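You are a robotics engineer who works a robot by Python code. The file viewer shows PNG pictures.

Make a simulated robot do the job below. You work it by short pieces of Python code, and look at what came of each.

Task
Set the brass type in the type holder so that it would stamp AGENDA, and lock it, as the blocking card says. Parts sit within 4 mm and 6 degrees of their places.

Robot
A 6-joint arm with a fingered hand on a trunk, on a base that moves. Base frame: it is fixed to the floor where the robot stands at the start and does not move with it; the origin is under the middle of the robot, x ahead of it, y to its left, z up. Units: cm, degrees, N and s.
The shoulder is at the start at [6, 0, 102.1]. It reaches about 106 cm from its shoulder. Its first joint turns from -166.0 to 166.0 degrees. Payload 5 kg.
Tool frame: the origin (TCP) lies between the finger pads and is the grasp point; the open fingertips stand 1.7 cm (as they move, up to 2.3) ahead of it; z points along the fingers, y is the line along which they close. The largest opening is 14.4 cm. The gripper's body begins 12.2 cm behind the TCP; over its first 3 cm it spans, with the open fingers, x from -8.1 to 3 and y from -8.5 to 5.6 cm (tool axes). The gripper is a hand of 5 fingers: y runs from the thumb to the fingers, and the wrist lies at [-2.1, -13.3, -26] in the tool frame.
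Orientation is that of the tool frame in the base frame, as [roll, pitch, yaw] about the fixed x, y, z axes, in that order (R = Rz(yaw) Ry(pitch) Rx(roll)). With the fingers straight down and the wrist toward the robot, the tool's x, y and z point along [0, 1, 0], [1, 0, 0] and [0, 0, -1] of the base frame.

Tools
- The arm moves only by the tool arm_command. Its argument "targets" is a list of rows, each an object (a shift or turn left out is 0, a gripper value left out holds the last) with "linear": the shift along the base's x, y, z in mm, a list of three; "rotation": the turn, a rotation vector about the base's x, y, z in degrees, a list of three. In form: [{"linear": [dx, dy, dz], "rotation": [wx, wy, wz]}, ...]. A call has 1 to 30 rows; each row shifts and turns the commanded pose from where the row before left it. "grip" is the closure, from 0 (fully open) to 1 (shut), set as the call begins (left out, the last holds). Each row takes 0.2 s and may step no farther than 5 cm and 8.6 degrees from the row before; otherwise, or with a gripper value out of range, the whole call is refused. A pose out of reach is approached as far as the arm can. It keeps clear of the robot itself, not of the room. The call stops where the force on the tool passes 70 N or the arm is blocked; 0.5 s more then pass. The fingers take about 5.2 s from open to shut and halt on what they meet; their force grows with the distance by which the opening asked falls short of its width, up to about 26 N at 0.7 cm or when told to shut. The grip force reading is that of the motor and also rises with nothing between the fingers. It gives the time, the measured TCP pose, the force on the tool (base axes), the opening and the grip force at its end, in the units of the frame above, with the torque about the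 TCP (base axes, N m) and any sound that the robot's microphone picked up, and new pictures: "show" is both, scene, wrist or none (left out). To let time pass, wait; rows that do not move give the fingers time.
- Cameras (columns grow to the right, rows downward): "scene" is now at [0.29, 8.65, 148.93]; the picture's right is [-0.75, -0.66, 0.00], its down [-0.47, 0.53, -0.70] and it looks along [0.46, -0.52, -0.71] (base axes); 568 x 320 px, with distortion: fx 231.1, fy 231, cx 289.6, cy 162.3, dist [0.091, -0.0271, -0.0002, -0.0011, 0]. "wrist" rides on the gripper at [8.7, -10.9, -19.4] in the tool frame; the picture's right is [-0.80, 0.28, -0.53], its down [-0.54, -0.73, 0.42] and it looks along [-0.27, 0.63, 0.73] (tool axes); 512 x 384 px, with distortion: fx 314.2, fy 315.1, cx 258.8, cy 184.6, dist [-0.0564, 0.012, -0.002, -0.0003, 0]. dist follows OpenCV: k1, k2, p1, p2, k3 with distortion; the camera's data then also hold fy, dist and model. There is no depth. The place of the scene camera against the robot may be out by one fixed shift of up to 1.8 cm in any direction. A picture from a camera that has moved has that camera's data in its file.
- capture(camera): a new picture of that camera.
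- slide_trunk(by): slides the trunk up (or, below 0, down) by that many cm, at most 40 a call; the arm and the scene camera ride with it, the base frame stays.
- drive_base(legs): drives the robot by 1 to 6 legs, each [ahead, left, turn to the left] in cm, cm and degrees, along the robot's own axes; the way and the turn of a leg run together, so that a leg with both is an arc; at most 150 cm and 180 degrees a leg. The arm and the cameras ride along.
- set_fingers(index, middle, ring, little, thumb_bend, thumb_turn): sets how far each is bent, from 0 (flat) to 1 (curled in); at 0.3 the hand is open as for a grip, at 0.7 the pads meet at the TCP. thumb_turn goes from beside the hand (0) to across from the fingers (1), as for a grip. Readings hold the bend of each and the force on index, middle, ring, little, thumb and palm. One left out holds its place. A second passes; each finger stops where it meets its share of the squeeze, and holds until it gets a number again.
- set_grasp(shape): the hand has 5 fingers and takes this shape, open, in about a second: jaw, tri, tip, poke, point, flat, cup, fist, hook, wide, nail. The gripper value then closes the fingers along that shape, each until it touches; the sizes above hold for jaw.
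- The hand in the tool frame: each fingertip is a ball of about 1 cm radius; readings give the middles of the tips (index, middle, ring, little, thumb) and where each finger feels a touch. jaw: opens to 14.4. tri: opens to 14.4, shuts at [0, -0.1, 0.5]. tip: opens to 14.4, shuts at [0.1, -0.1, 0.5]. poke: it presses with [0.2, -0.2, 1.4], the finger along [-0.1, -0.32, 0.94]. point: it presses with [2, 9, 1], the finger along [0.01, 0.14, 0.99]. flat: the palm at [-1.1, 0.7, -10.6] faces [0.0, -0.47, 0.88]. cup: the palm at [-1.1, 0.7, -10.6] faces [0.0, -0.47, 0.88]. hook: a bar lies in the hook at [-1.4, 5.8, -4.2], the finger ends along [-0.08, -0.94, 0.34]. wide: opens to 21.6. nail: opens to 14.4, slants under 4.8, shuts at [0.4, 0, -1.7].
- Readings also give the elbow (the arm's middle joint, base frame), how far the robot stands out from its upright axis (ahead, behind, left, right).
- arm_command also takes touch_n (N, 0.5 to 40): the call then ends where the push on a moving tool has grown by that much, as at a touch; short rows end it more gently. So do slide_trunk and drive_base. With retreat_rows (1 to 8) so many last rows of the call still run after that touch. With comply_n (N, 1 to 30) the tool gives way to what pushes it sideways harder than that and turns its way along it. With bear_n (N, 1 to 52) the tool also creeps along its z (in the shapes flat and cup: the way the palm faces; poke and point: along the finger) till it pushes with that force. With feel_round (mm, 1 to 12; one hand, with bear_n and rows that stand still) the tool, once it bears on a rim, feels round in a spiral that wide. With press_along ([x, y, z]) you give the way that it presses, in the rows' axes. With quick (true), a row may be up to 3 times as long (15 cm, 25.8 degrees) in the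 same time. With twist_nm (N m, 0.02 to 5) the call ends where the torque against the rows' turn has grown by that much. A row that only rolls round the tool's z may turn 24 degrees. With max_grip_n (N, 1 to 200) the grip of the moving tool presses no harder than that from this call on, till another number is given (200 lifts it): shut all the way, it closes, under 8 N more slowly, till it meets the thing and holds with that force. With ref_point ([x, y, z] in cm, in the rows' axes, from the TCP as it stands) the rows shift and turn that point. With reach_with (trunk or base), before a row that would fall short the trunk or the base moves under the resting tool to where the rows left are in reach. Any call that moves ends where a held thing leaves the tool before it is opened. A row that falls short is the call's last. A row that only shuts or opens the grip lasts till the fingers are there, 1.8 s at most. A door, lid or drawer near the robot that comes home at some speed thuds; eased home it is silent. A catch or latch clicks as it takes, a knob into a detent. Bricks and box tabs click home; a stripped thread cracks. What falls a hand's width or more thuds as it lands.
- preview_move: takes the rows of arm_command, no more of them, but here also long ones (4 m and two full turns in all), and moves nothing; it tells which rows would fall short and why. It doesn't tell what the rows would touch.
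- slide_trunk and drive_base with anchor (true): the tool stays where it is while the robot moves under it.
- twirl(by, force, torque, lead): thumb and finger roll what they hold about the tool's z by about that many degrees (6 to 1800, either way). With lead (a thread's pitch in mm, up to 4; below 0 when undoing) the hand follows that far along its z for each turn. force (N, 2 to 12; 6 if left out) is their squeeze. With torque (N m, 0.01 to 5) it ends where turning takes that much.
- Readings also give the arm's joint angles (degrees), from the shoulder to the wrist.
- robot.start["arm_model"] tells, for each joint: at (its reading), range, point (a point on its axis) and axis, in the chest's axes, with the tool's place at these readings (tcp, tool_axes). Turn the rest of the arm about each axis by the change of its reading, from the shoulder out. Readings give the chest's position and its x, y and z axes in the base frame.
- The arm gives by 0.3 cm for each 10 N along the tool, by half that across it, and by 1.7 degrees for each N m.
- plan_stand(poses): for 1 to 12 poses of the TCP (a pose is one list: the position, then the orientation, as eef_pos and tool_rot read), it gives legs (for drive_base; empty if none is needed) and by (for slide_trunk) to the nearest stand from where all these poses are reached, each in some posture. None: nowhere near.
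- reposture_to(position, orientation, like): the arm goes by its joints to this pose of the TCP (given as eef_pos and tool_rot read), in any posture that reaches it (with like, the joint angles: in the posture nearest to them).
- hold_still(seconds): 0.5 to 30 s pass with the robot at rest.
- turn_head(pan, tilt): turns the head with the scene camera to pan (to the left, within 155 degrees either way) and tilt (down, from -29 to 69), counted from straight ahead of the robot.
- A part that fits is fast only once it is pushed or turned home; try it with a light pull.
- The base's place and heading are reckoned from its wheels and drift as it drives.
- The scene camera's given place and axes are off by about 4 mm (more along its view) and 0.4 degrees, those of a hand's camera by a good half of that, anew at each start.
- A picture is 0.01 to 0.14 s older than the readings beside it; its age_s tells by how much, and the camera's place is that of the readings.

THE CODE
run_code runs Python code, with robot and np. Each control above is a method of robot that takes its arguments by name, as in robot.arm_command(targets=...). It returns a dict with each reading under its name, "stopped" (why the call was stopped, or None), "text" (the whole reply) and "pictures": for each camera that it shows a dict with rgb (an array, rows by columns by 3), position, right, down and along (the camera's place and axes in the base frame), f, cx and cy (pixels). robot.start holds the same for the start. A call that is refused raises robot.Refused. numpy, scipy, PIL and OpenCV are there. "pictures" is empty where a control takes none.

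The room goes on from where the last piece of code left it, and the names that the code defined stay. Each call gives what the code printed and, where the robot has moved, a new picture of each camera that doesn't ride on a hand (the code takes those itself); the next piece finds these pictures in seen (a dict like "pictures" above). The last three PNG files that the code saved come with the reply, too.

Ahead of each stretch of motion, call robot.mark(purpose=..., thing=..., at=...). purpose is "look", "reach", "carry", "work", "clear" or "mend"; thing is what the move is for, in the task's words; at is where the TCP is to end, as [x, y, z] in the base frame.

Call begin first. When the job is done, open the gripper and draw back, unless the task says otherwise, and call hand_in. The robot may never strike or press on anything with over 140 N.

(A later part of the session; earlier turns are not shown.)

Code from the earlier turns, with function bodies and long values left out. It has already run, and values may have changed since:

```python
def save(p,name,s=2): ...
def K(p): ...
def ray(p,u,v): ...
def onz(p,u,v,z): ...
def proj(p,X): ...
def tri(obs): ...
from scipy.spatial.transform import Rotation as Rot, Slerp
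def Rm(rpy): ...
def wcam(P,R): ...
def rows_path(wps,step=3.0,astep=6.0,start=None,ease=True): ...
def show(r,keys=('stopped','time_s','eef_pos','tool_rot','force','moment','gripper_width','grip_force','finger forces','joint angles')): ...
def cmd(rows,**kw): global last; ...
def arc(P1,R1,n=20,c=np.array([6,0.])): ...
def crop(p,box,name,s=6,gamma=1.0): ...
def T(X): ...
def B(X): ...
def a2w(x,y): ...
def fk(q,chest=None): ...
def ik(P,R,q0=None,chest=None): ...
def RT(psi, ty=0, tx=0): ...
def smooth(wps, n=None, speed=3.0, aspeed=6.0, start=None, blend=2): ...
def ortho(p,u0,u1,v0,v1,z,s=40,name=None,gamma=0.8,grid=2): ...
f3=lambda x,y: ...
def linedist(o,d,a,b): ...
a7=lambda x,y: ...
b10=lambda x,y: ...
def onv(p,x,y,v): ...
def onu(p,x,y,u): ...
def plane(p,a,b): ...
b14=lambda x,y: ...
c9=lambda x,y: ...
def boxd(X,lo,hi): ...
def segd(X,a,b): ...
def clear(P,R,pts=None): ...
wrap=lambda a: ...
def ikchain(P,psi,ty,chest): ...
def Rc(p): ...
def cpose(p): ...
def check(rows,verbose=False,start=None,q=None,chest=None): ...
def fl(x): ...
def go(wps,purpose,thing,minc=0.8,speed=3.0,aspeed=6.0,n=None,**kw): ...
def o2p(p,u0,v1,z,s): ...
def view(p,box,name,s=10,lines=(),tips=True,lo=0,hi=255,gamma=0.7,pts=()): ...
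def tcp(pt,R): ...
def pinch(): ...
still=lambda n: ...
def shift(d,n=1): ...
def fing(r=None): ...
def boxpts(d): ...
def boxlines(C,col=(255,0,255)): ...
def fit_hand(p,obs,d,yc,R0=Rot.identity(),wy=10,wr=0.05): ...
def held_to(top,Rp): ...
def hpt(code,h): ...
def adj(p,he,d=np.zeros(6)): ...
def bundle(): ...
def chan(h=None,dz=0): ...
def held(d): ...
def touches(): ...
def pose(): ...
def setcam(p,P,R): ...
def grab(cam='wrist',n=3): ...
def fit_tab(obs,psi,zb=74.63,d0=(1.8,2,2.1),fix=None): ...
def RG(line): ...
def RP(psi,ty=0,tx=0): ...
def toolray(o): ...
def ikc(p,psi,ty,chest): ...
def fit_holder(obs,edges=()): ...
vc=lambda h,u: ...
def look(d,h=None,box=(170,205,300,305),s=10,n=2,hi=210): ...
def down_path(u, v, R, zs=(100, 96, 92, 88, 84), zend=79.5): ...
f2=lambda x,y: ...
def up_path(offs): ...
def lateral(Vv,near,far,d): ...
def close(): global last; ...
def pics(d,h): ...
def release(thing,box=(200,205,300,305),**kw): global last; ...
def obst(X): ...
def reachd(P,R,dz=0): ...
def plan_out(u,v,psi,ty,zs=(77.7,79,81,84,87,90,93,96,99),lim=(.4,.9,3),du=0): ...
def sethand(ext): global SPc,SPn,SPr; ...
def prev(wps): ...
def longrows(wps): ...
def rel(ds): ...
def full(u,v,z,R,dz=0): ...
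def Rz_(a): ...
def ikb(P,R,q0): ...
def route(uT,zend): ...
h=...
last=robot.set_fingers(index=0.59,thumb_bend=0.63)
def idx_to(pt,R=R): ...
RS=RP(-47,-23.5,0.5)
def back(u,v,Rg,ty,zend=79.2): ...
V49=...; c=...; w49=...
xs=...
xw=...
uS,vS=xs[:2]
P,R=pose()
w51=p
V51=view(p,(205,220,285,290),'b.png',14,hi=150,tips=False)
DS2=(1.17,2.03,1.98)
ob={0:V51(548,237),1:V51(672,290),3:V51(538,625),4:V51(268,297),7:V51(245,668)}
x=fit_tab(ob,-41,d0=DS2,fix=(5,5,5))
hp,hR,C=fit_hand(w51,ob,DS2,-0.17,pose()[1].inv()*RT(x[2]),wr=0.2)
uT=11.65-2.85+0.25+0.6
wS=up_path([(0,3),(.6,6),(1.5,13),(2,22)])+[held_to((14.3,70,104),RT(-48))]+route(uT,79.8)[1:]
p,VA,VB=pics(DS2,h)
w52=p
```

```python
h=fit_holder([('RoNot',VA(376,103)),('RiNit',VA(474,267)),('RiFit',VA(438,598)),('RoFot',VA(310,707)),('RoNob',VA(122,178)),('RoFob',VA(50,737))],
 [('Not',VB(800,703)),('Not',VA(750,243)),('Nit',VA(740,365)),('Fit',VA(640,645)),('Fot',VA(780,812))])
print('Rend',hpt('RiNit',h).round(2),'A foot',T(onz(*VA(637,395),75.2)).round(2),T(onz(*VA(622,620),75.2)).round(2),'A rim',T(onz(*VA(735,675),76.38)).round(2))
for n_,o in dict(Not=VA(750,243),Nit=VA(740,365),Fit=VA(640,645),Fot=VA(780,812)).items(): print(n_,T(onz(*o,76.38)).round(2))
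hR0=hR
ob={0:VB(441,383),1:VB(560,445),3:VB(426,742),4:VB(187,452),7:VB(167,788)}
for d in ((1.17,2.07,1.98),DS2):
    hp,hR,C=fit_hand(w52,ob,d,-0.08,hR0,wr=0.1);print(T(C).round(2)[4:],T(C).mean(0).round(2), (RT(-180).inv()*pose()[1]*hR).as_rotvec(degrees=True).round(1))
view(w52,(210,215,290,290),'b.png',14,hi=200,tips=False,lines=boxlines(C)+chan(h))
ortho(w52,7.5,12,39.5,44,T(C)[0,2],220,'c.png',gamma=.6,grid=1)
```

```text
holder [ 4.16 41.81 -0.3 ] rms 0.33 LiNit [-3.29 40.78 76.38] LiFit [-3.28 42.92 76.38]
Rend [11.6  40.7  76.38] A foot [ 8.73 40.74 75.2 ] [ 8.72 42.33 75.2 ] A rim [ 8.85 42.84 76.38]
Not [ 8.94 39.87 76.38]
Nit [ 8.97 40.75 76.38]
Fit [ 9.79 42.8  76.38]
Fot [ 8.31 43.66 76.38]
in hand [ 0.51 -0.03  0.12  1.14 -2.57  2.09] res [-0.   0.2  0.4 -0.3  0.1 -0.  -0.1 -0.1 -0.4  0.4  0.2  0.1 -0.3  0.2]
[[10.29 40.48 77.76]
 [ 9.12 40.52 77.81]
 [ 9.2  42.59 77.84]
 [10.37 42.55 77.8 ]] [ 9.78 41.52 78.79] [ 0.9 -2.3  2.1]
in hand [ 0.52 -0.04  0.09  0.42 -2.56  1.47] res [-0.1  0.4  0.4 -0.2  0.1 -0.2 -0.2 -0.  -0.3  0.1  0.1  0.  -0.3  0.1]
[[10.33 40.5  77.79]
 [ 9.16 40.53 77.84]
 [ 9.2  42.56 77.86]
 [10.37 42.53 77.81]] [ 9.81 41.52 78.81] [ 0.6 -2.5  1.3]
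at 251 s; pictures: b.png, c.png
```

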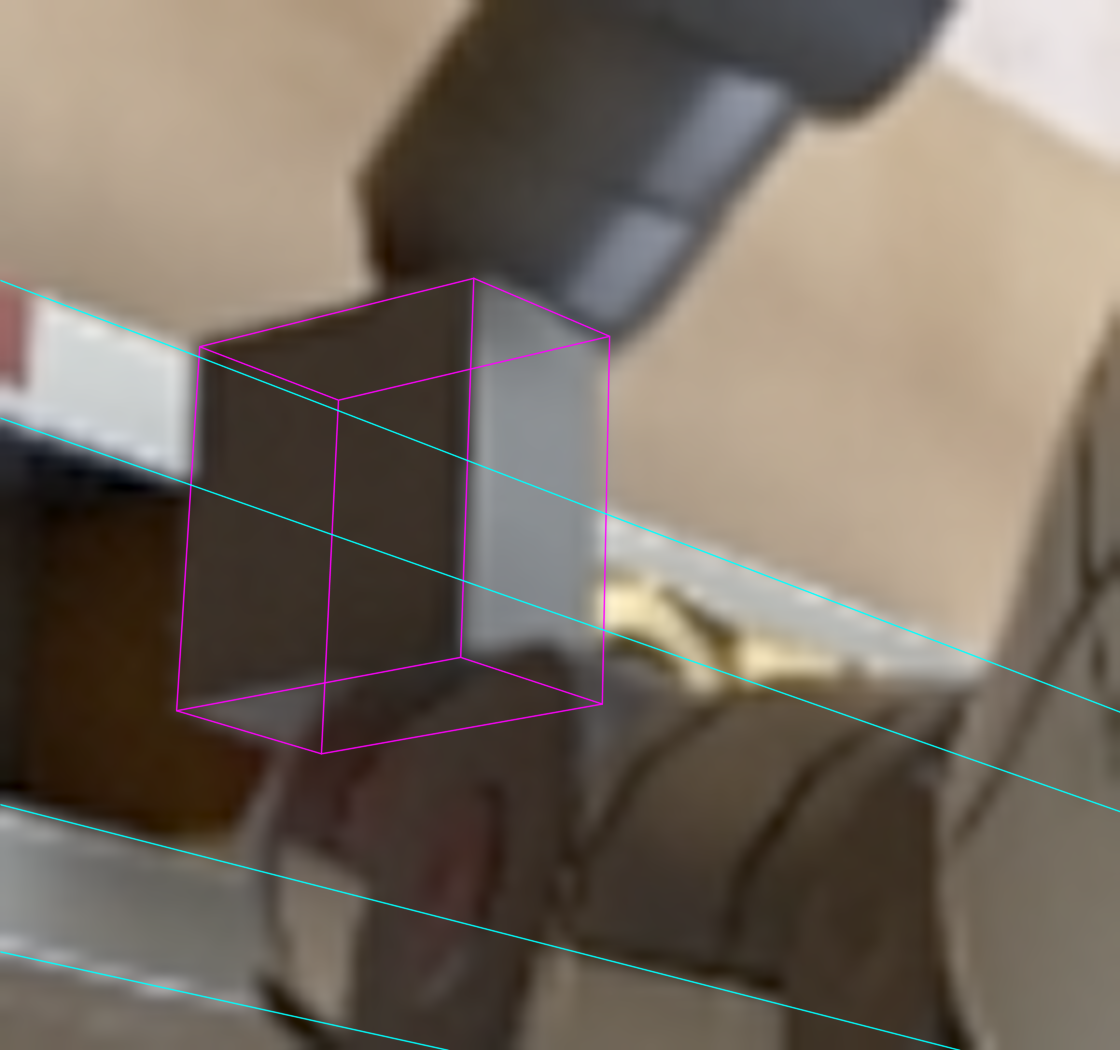

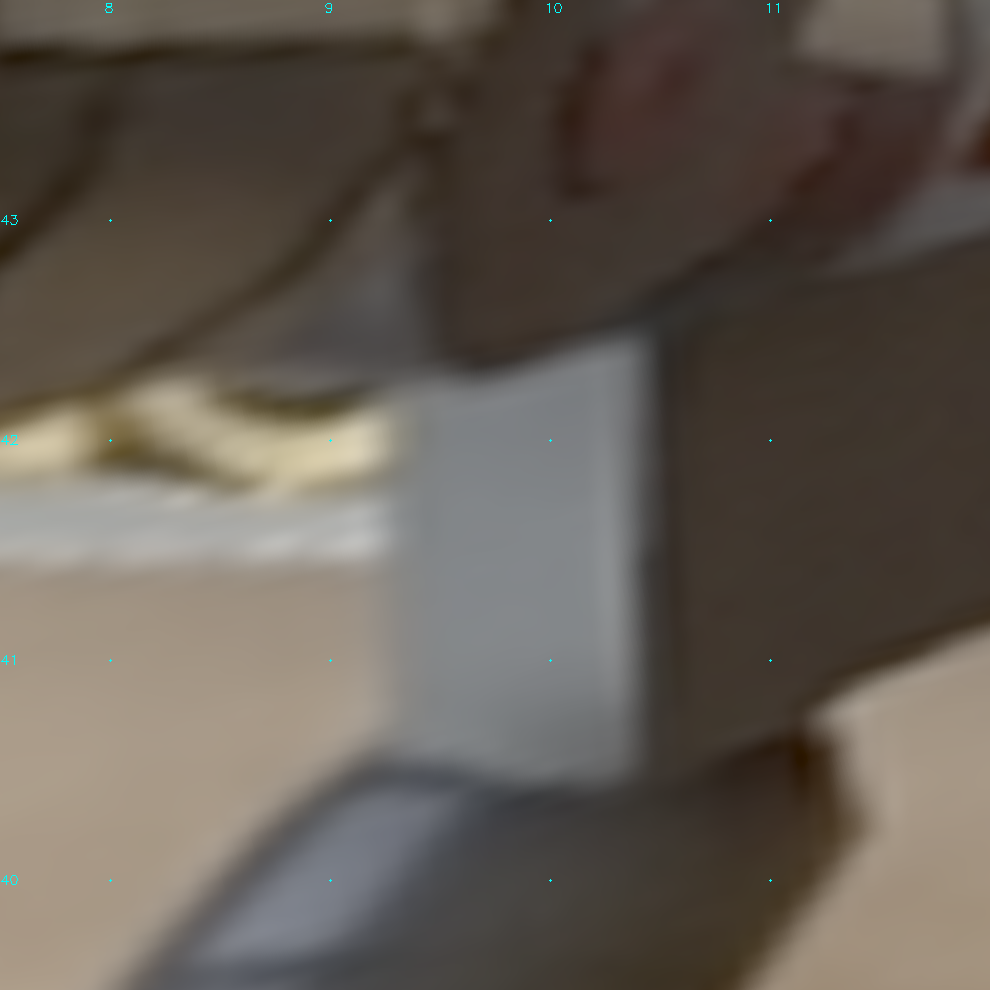

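```python
u=9.62;Rp=RT(-180.3)*Rot.from_rotvec([0,-1.2,0],degrees=True)
r=go([held_to((u,41.79,79.5),Rp),held_to((u,41.79,78.55),Rp)],'carry','grey spacer',speed=.3,aspeed=1,touch_n=3)
fing()
p=grab(n=6);w53=p
print(T(held(DS2)).round(2)[4:],pinch())
VB=view(p,(195,215,285,290),'b.png',14,hi=150,tips=False)
view(p,(195,215,285,290),'a.png',14,hi=150,tips=False,lines=boxlines(held(DS2))+chan(h))
```

```text
rows 7 worst (5.1, 'card', 'tip', 6) end (5.1, 'card', 'tip') [ 66  41   0  90 -32 118 119]
{'stopped': None, 'time_s': 252.5, 'eef_pos': [30.05, -30.74, 78.88], 'tool_rot': [173.9, 21.1, -145.4], 'force': [0.8, 0.4, -0.4], 'moment': [0.01, 0.02, 0.01], 'gripper_width': 2.28, 'grip_force': 6.1, 'finger forces': [6.3, 0.0, 0.0, 0.1, 6.2, 0.0], 'joint angles': [66.3, 40.7, 0.0, 89.9, -32.4, 118.0, 118.5]}
t 252.5 w 2.28 gf 6.1 [0.66, 0.97, 0.97, 0.97, 0.66, 1.0] [6.3, 0.0, 0.0, 0.1, 6.2, 0.0] [0.96, 1.69, 0.55] [-1.41, -1.42, -7.49] [0.04, -1.93, 0.49] [[0.64, 0.99, 0.59], None, None, None, [0.23, -1.08, 0.4]]
[[10.11 40.84 76.68]
 [ 8.94 40.85 76.71]
 [ 8.95 42.88 76.71]
 [10.12 42.87 76.68]] [ 9.39 41.9  78.31]
at 252 s; pictures: scene, b.png, a.png
```

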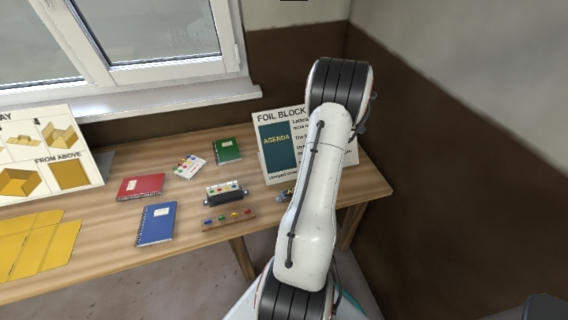

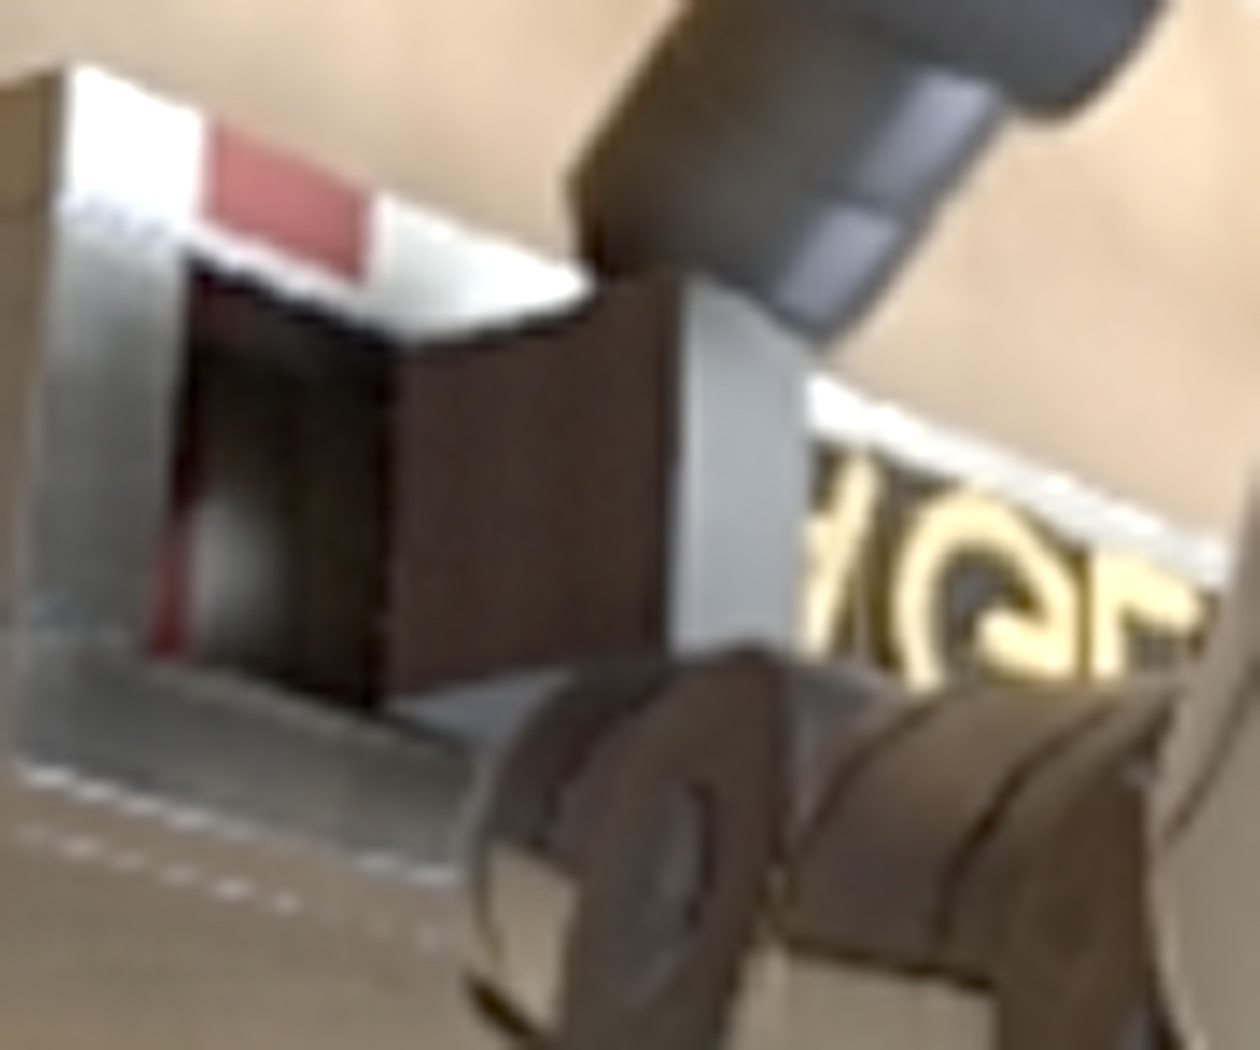

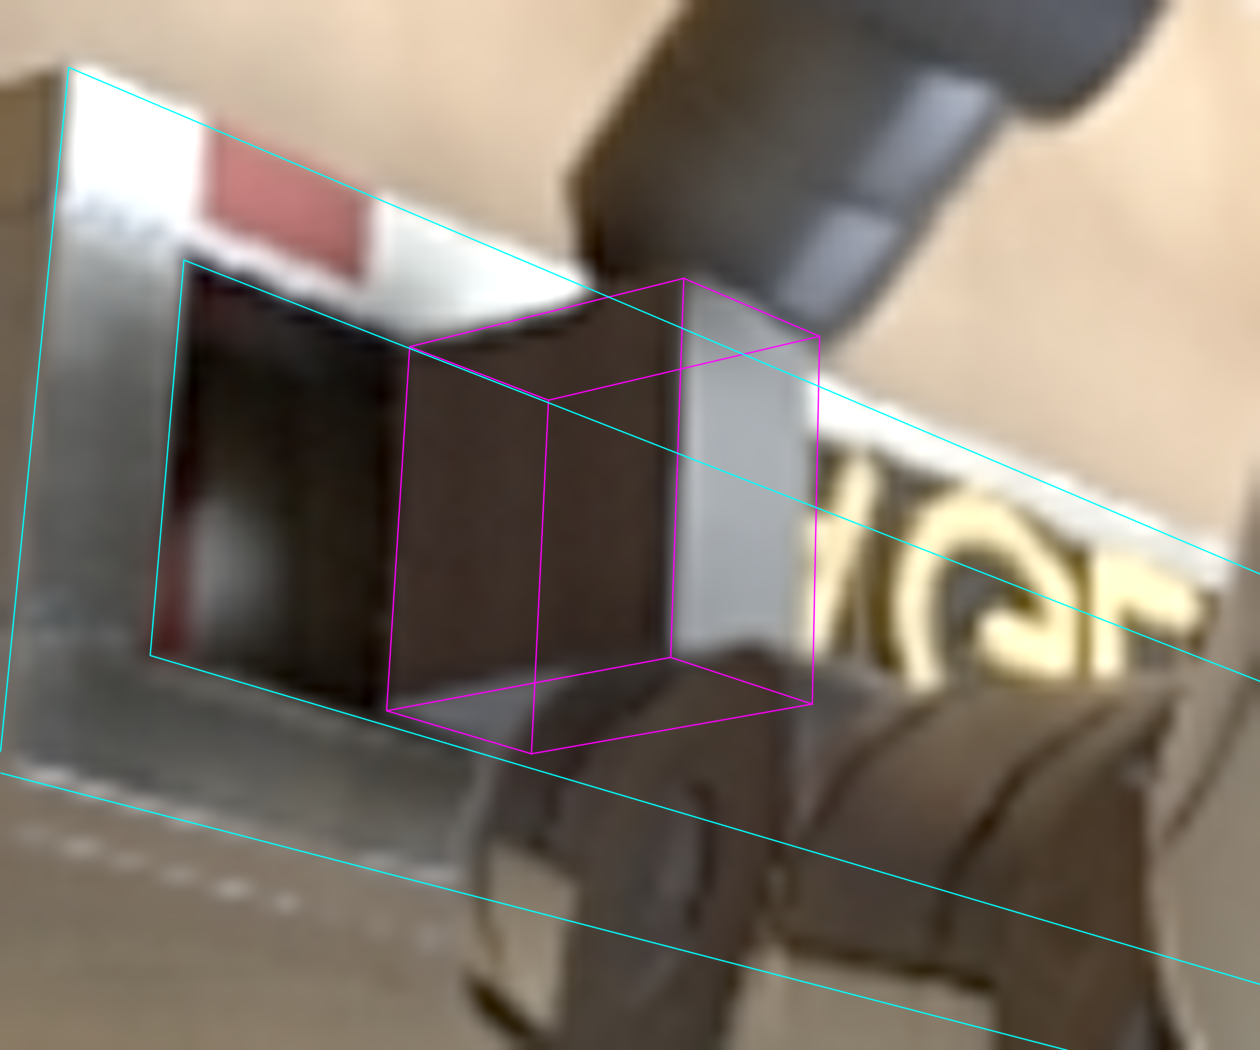

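```python
cmd(rel([(0,-.03,-.05),(0,0,-.1),(0,0,-.12),(0,0,-.1),(0,0,-.08)]),touch_n=3)
fing();print(pinch())
p=grab(n=6);w54=p
print(T(held(DS2)).round(2)[4:])
VB=view(p,(195,215,285,290),'b.png',14,hi=130,tips=False)
view(p,(195,215,285,290),'a.png',14,hi=150,tips=False,lines=boxlines(held(DS2))+chan(h))
```

```text
{'stopped': None, 'time_s': 254.6, 'eef_pos': [30.0, -30.77, 78.41], 'tool_rot': [173.9, 21.1, -145.4], 'force': [-1.6, -0.2, -0.4], 'moment': [0.05, 0.04, 0.03], 'gripper_width': 2.28, 'grip_force': 7.0, 'finger forces': [6.8, 0.1, 0.1, 0.1, 5.8, 0.0], 'joint angles': [66.3, 41.1, 0.0, 90.1, -31.9, 117.1, 118.9]}
t 254.6 w 2.28 gf 7.0 [0.66, 0.97, 0.97, 0.97, 0.66, 1.0] [6.8, 0.1, 0.1, 0.1, 5.8, 0.0] [1.03, 1.75, 0.62] [-1.41, -1.42, -7.49] [-0.06, -1.92, 0.41] [[0.75, 1.1, 0.56], None, None, None, [0.25, -1.04, 0.4]]
[ 9.39 41.89 77.78]
[[10.11 40.83 76.16]
 [ 8.94 40.84 76.18]
 [ 8.96 42.87 76.18]
 [10.13 42.86 76.16]]
at 255 s; pictures: scene, b.png, a.png
```

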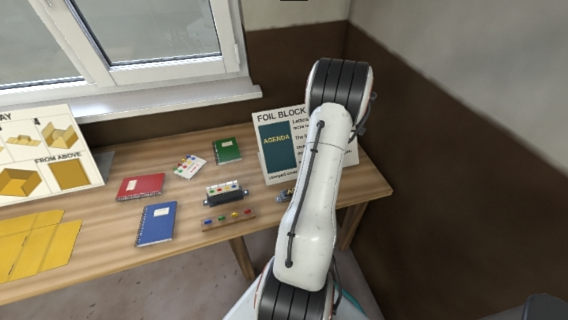

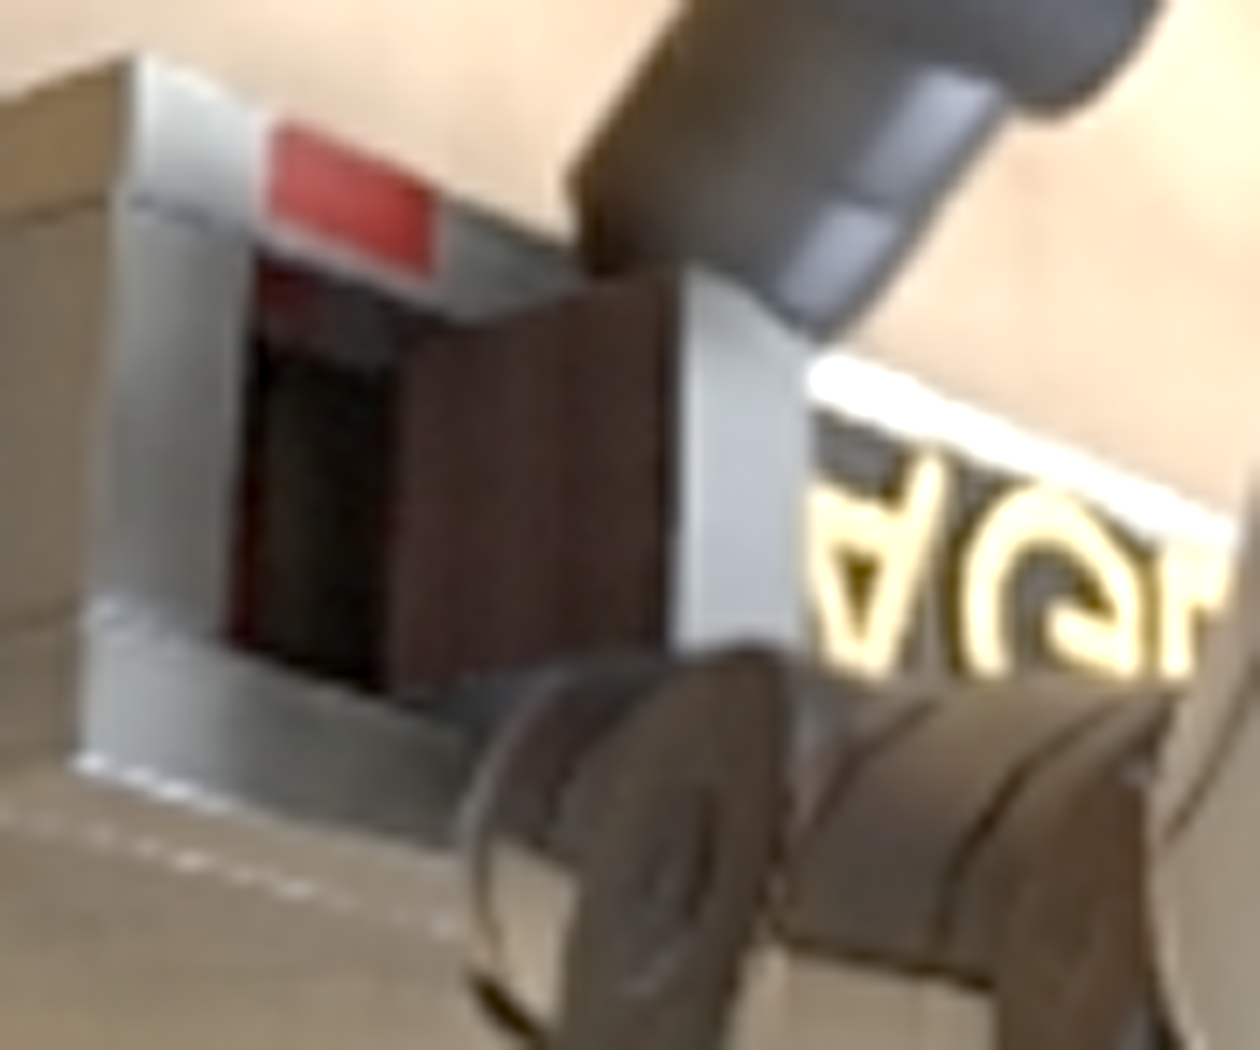

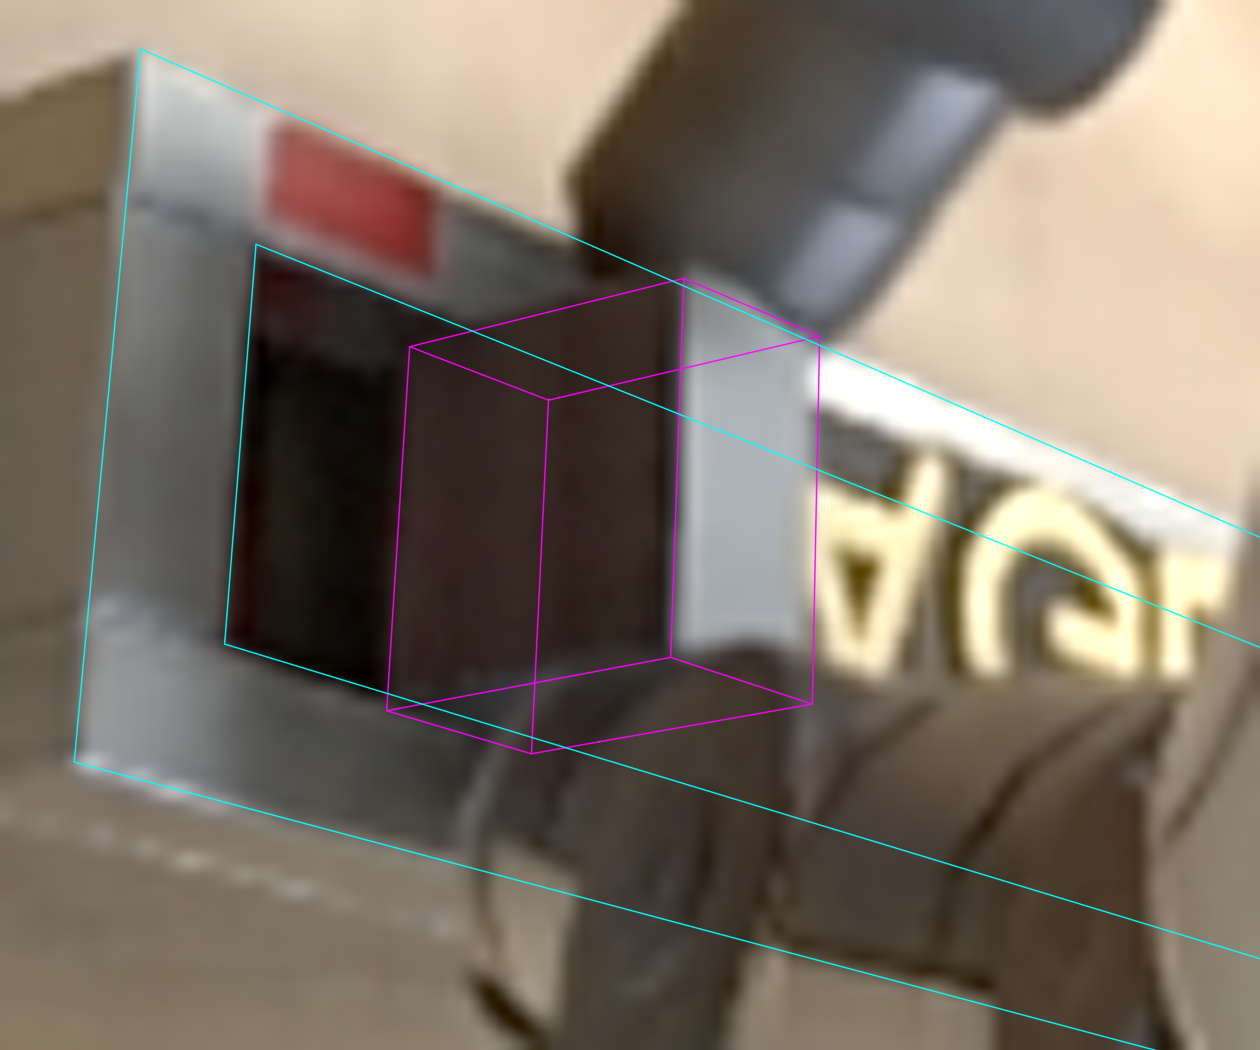

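```python
robot.mark(purpose='clear',thing='grey spacer',at=fl(pose()[0]))
last=robot.set_fingers(index=0.59,thumb_bend=0.63);fing();touches()
p=grab(n=6);w55=p
VB=view(p,(195,215,285,290),'a.png',14,hi=170,tips=False)
ortho(p,3,13,39,44.5,77.18,125,'b.png',gamma=.55,grid=1)
P,R=pose();print([T(P+R.apply(t)).round(2) for t in p['tips'][[0,4]]],last['force'])
```

```text
t 255.6 w 3.97 gf 0.0 [0.59, 0.97, 0.97, 0.97, 0.63, 1.0] [0.0, 0.1, 0.2, 0.0, 0.1, 0.0] [0.85, 2.97, 0.51] [-1.41, -1.42, -7.49] [0.02, -2.35, 0.33] None
touch at []
[array([ 8.66, 39.  , 77.84]), array([ 9.81, 44.27, 77.78])] [-0.3, 0.1, 0.4]
at 256 s; pictures: scene, a.png, b.png
```

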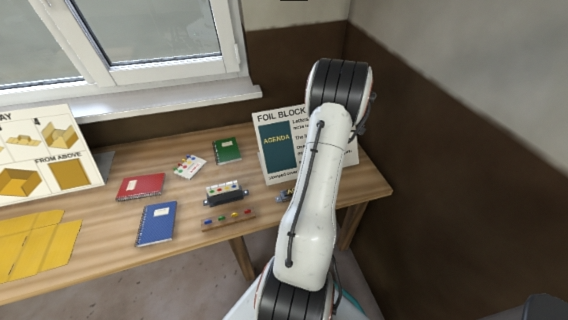

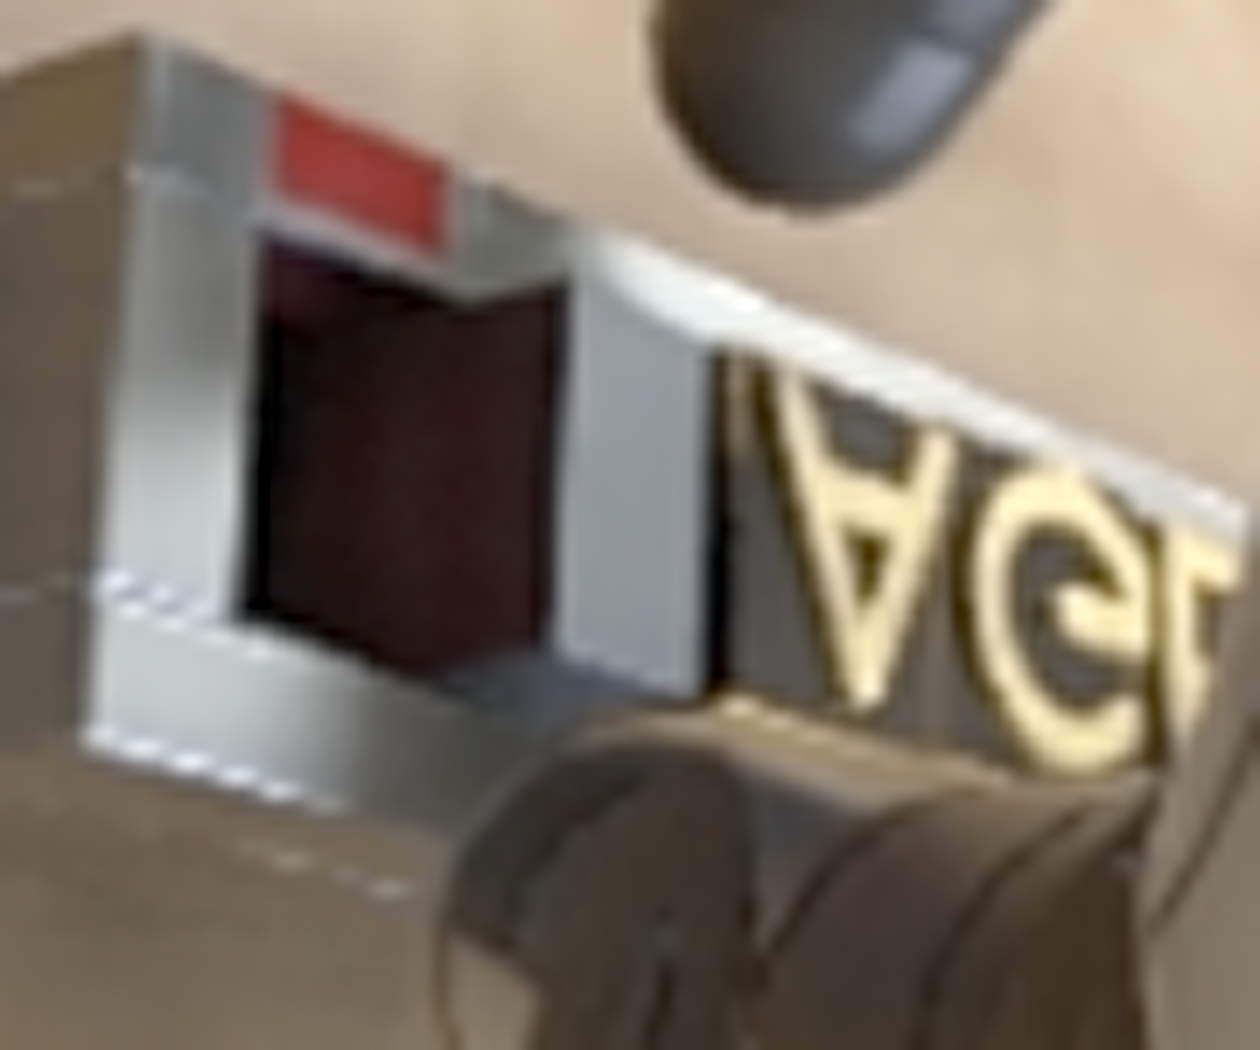

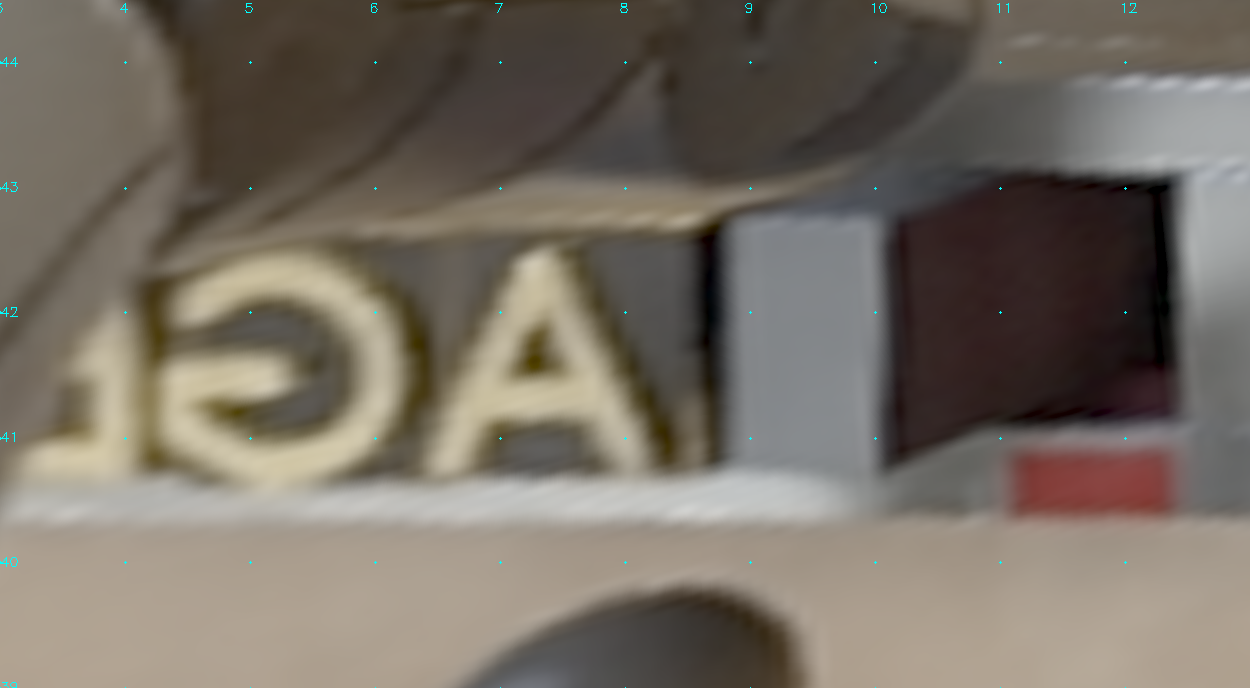

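```python
for n_,o in dict(Sn=VB(470,302),RiN=VB(258,228),Sf=VB(420,675),RiF=VB(235,618),redL=VB(443,258),redR=VB(270,195)).items(): print(n_,T(onz(*o,76.38)).round(2))
for n_,o in dict(tn=VB(572,277),tf=VB(555,650),tln=VB(708,345),tlf=VB(700,692)).items(): print(n_,T(onz(*o,77.18)).round(2))
uW,vW=xw[:2]
for dp in(-3,-6,-9):
    print(dp,[(ty,min(full(uW,vW,z,RP(-41.3+dp,ty,0))[0] for z in(76.2,79))) for ty in(-8,-11,-14,-17,-20)])
# wedge pictures from several sides
view(w49,(c[0]-62,c[1]-22,c[0]-12,c[1]+28),'a.png',20,hi=150,tips=False)
```

```text
Sn [ 9.95 40.67 76.38]
RiN [11.66 40.73 76.38]
Sf [10.2  42.8  76.38]
RiF [11.61 42.8  76.38]
redL [10.2  40.48 76.38]
redR [11.59 40.53 76.38]
tn [10.03 40.7  77.18]
tf [10.04 42.75 77.18]
tln [ 8.83 40.76 77.18]
tlf [ 8.81 42.72 77.18]
-3 [(-8, (0.5, 'card', 'flange')), (-11, (0.9, 'card', 'wrist')), (-14, (1.3, 'card', 'wrist')), (-17, (1.8, 'card', 'wrist')), (-20, (1.8, 'sill', 'cam'))]
-6 [(-8, (1.0, 'card', 'wrist')), (-11, (1.4, 'card', 'wrist')), (-14, (2.0, 'card', 'wrist')), (-17, (1.4, 'sill', 'cam')), (-20, (0.8, 'sill', 'cam'))]
-9 [(-8, (1.4, 'card', 'wrist')), (-11, (2.0, 'card', 'wrist')), (-14, (1.3, 'sill', 'cam')), (-17, (0.5, 'sill', 'cam')), (-20, (-0.1, 'sill', 'cam'))]
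at 256 s; pictures: a.png
```

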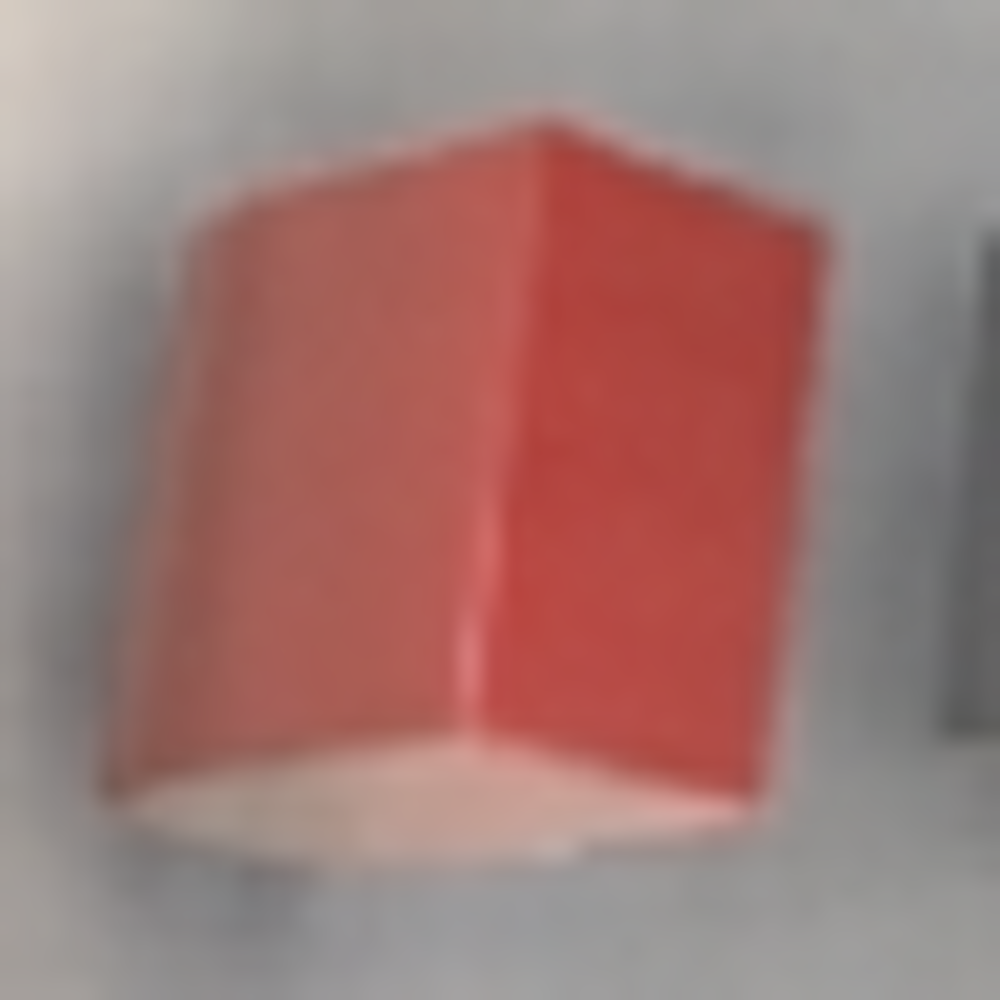

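```python
RW=RP(-47.3,-14,0)
w=back(uW,vW,RW,-18,zend=78.8)
P,R=pose();w[0]=(T(P)+[0,0,2.5],R);w[1]=(T(P)+[0,0,6],R)
w[-4]=(tcp((uW,vW+.5,99),RW),RW);w[-3]=(tcp((uW,vW+.3,88),RW),RW);w[-2]=(tcp((uW,vW,82),RW),RW)
c=check(smooth([(B(p),R_) for p,R_ in w+[(tcp((uW,vW,76.2),RW),RW)]],speed=3.5,aspeed=8))
if c>1.5:
    go(w,'reach','red wedge',speed=3.5,aspeed=8)
    p=grab(n=6);w56=p
    DW=(1.37,2.05,1.8)
    Cw=B([uW,vW,76.43])+RT(-41.3).apply(boxpts(DW))
    c=proj(p,Cw).mean(0).astype(int)
    V56=view(p,(c[0]-30,c[1]-30,c[0]+30,c[1]+30),'a.png',18,hi=170,tips=False)
    view(p,(c[0]-70,c[1]-55,c[0]+65,c[1]+70),'b.png',8,lines=boxlines(Cw),hi=220)
```

```text
rows 30 worst (2.0, 'card', 'wrist', 29) end (2.0, 'card', 'wrist') [ 40  54   0  67 -70  65  63]
rows 29 worst (2.8, 'card', 'palm', 27) end (3.0, 'card', 'palm') [ 40  52   0  67 -69  66  61]
{'stopped': None, 'time_s': 262.1, 'eef_pos': [56.39, -51.41, 79.43], 'tool_rot': [175.7, 13.2, -6.1], 'force': [-0.3, -0.5, -0.5], 'moment': [-0.02, -0.01, 0.03], 'gripper_width': 3.96, 'grip_force': 0.0, 'finger forces': [0.0, 0.0, 0.0, 0.1, 0.1, 0.0], 'joint angles': [39.8, 51.5, 0.0, 68.0, -68.8, 66.0, 61.2]}
at 262 s; pictures: scene, a.png, b.png
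```

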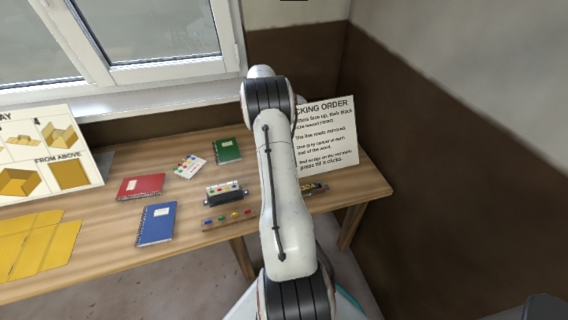

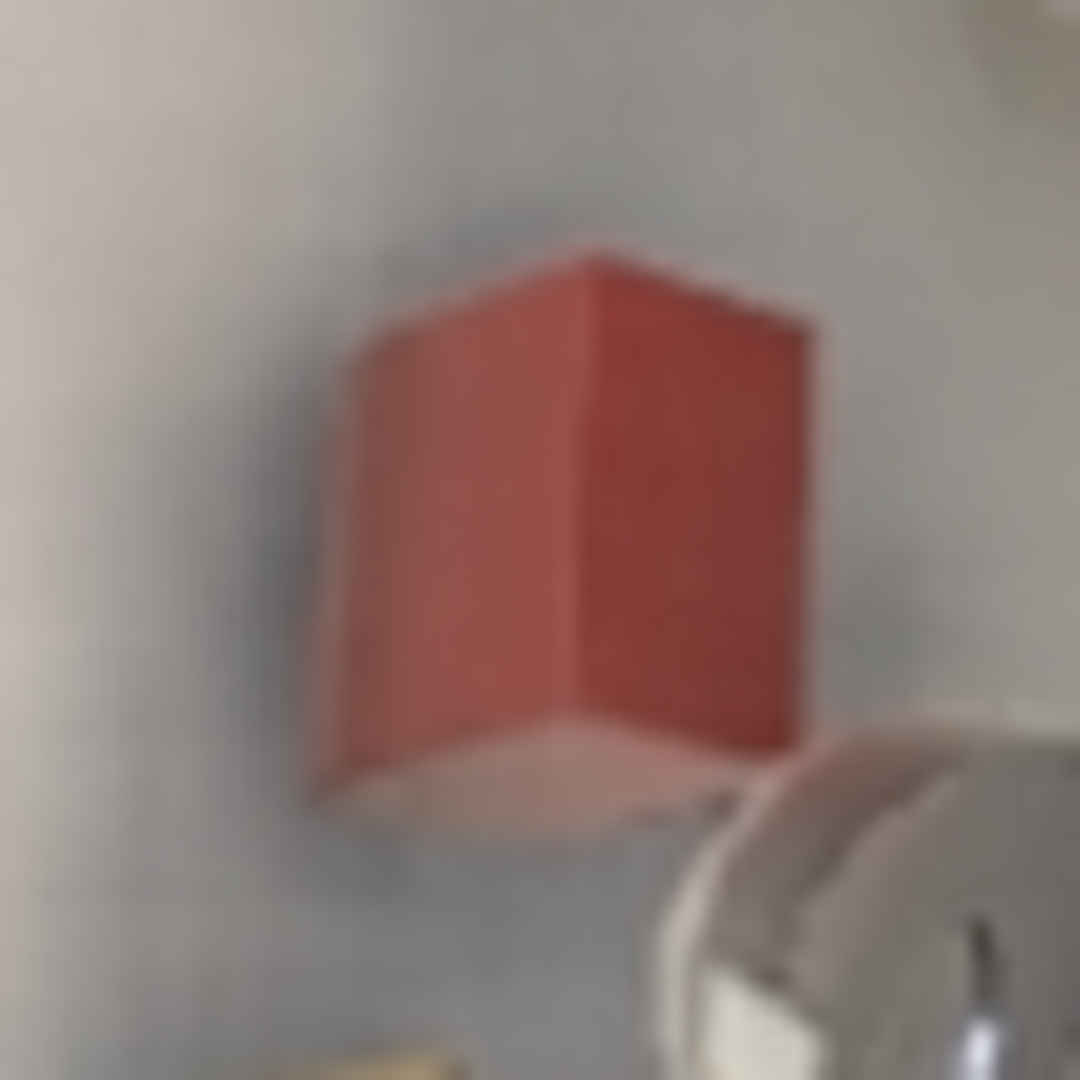

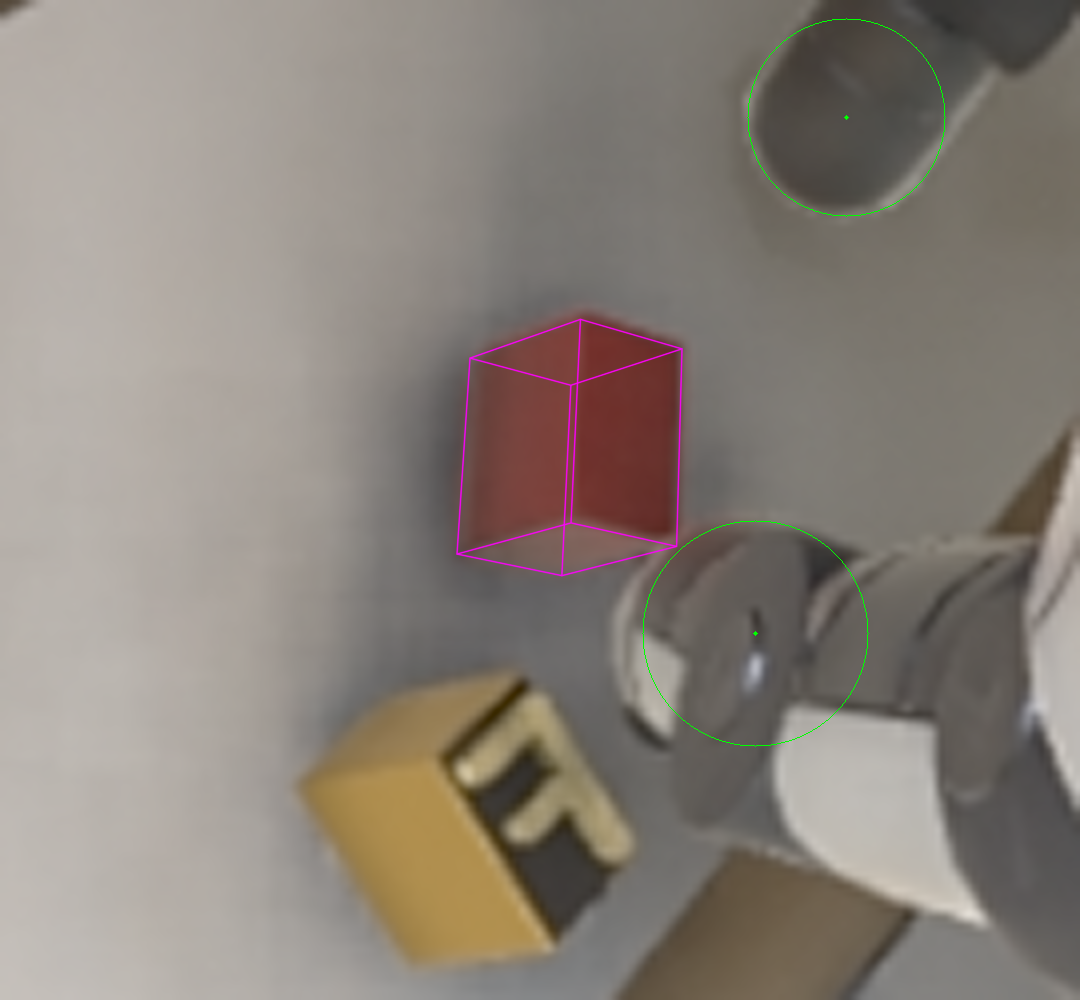

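```python
xw=fit_tab({0:V56(596,245),1:V56(822,322),2:V56(803,755),3:V56(574,706),4:V56(343,365),7:V56(308,797),6:V56(555,845)},-42,d0=(1.35,2.02,1.8),fix=(.5,2,.5))
Vb=view(w56,(c[0]-70,c[1]-55,c[0]+65,c[1]+70),'b.png',8,hi=220)
print('F top',[T(onz(*Vb(*q),76.8)).round(2) for q in((522,672),(440,760),(555,945),(632,862))])
uW,vW=xw[:2];yd=np.array([np.sin(np.radians(43)),np.cos(np.radians(43)),0]);c0=np.array([uW+.04,vW-.04,0])
r=go([(tcp(c0+.15*yd+[0,0,78],RW),RW),(tcp(c0+.2*yd+[0,0,76.8],RW),RW),(tcp(c0+.42*yd+[0,0,76.2],RW),RW)],'reach','red wedge',speed=.45,aspeed=2.5,touch_n=3)
print(pinch());touches();fing()
p=grab(n=4);w57=p
V57=view(p,(190,205,300,325),'b.png',9,hi=170,tips=True,lines=boxlines(B([uW,vW,74.63+xw[5]])+RT(xw[2]).apply(boxpts(xw[3:6]))))
P,R=pose();print([T(P+R.apply(t)).round(2) for t in p['tips'][[0,4]]],last['force'])
```

```text
u,v,psi,w,l,h [ 11.86  75.71 -41.19   1.36   2.04   1.86] rms 0.44
F top [array([ 9.01, 74.71, 76.8 ]), array([ 7.79, 74.62, 76.8 ]), array([ 7.89, 72.63, 76.8 ]), array([ 9.04, 72.64, 76.8 ])]
rows 9 worst (1.9, 'sill', 'cam', 7) end (1.9, 'sill', 'cam') [ 40  54   0  67 -69  65  63]
{'stopped': None, 'time_s': 264.2, 'eef_pos': [56.17, -52.13, 76.9], 'tool_rot': [175.7, 13.2, -5.7], 'force': [0.2, 0.3, -0.4], 'moment': [0.02, 0.0, 0.02], 'gripper_width': 3.93, 'grip_force': 0.1, 'finger forces': [0.0, 0.0, 0.0, 0.0, 0.6, 0.0], 'joint angles': [40.5, 54.1, 0.0, 67.1, -69.0, 63.9, 62.7]}
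[12.4  75.94 76.19]
touch at [None, None, None, None, [9.96, 74.5, 75.49]]
t 264.2 w 3.93 gf 0.1 [0.59, 0.97, 0.97, 0.97, 0.63, 1.0] [0.0, 0.0, 0.0, 0.0, 0.6, 0.0] [0.85, 2.97, 0.51] [-1.41, -1.42, -7.49] [0.02, -2.35, 0.33] [None, None, None, None, [0.51, -2.92, 1.01]]
[array([14.87, 77.7 , 76.31]), array([10.56, 74.47, 76.3 ])] [0.2, 0.3, -0.4]
at 264 s; pictures: scene, b.png
```

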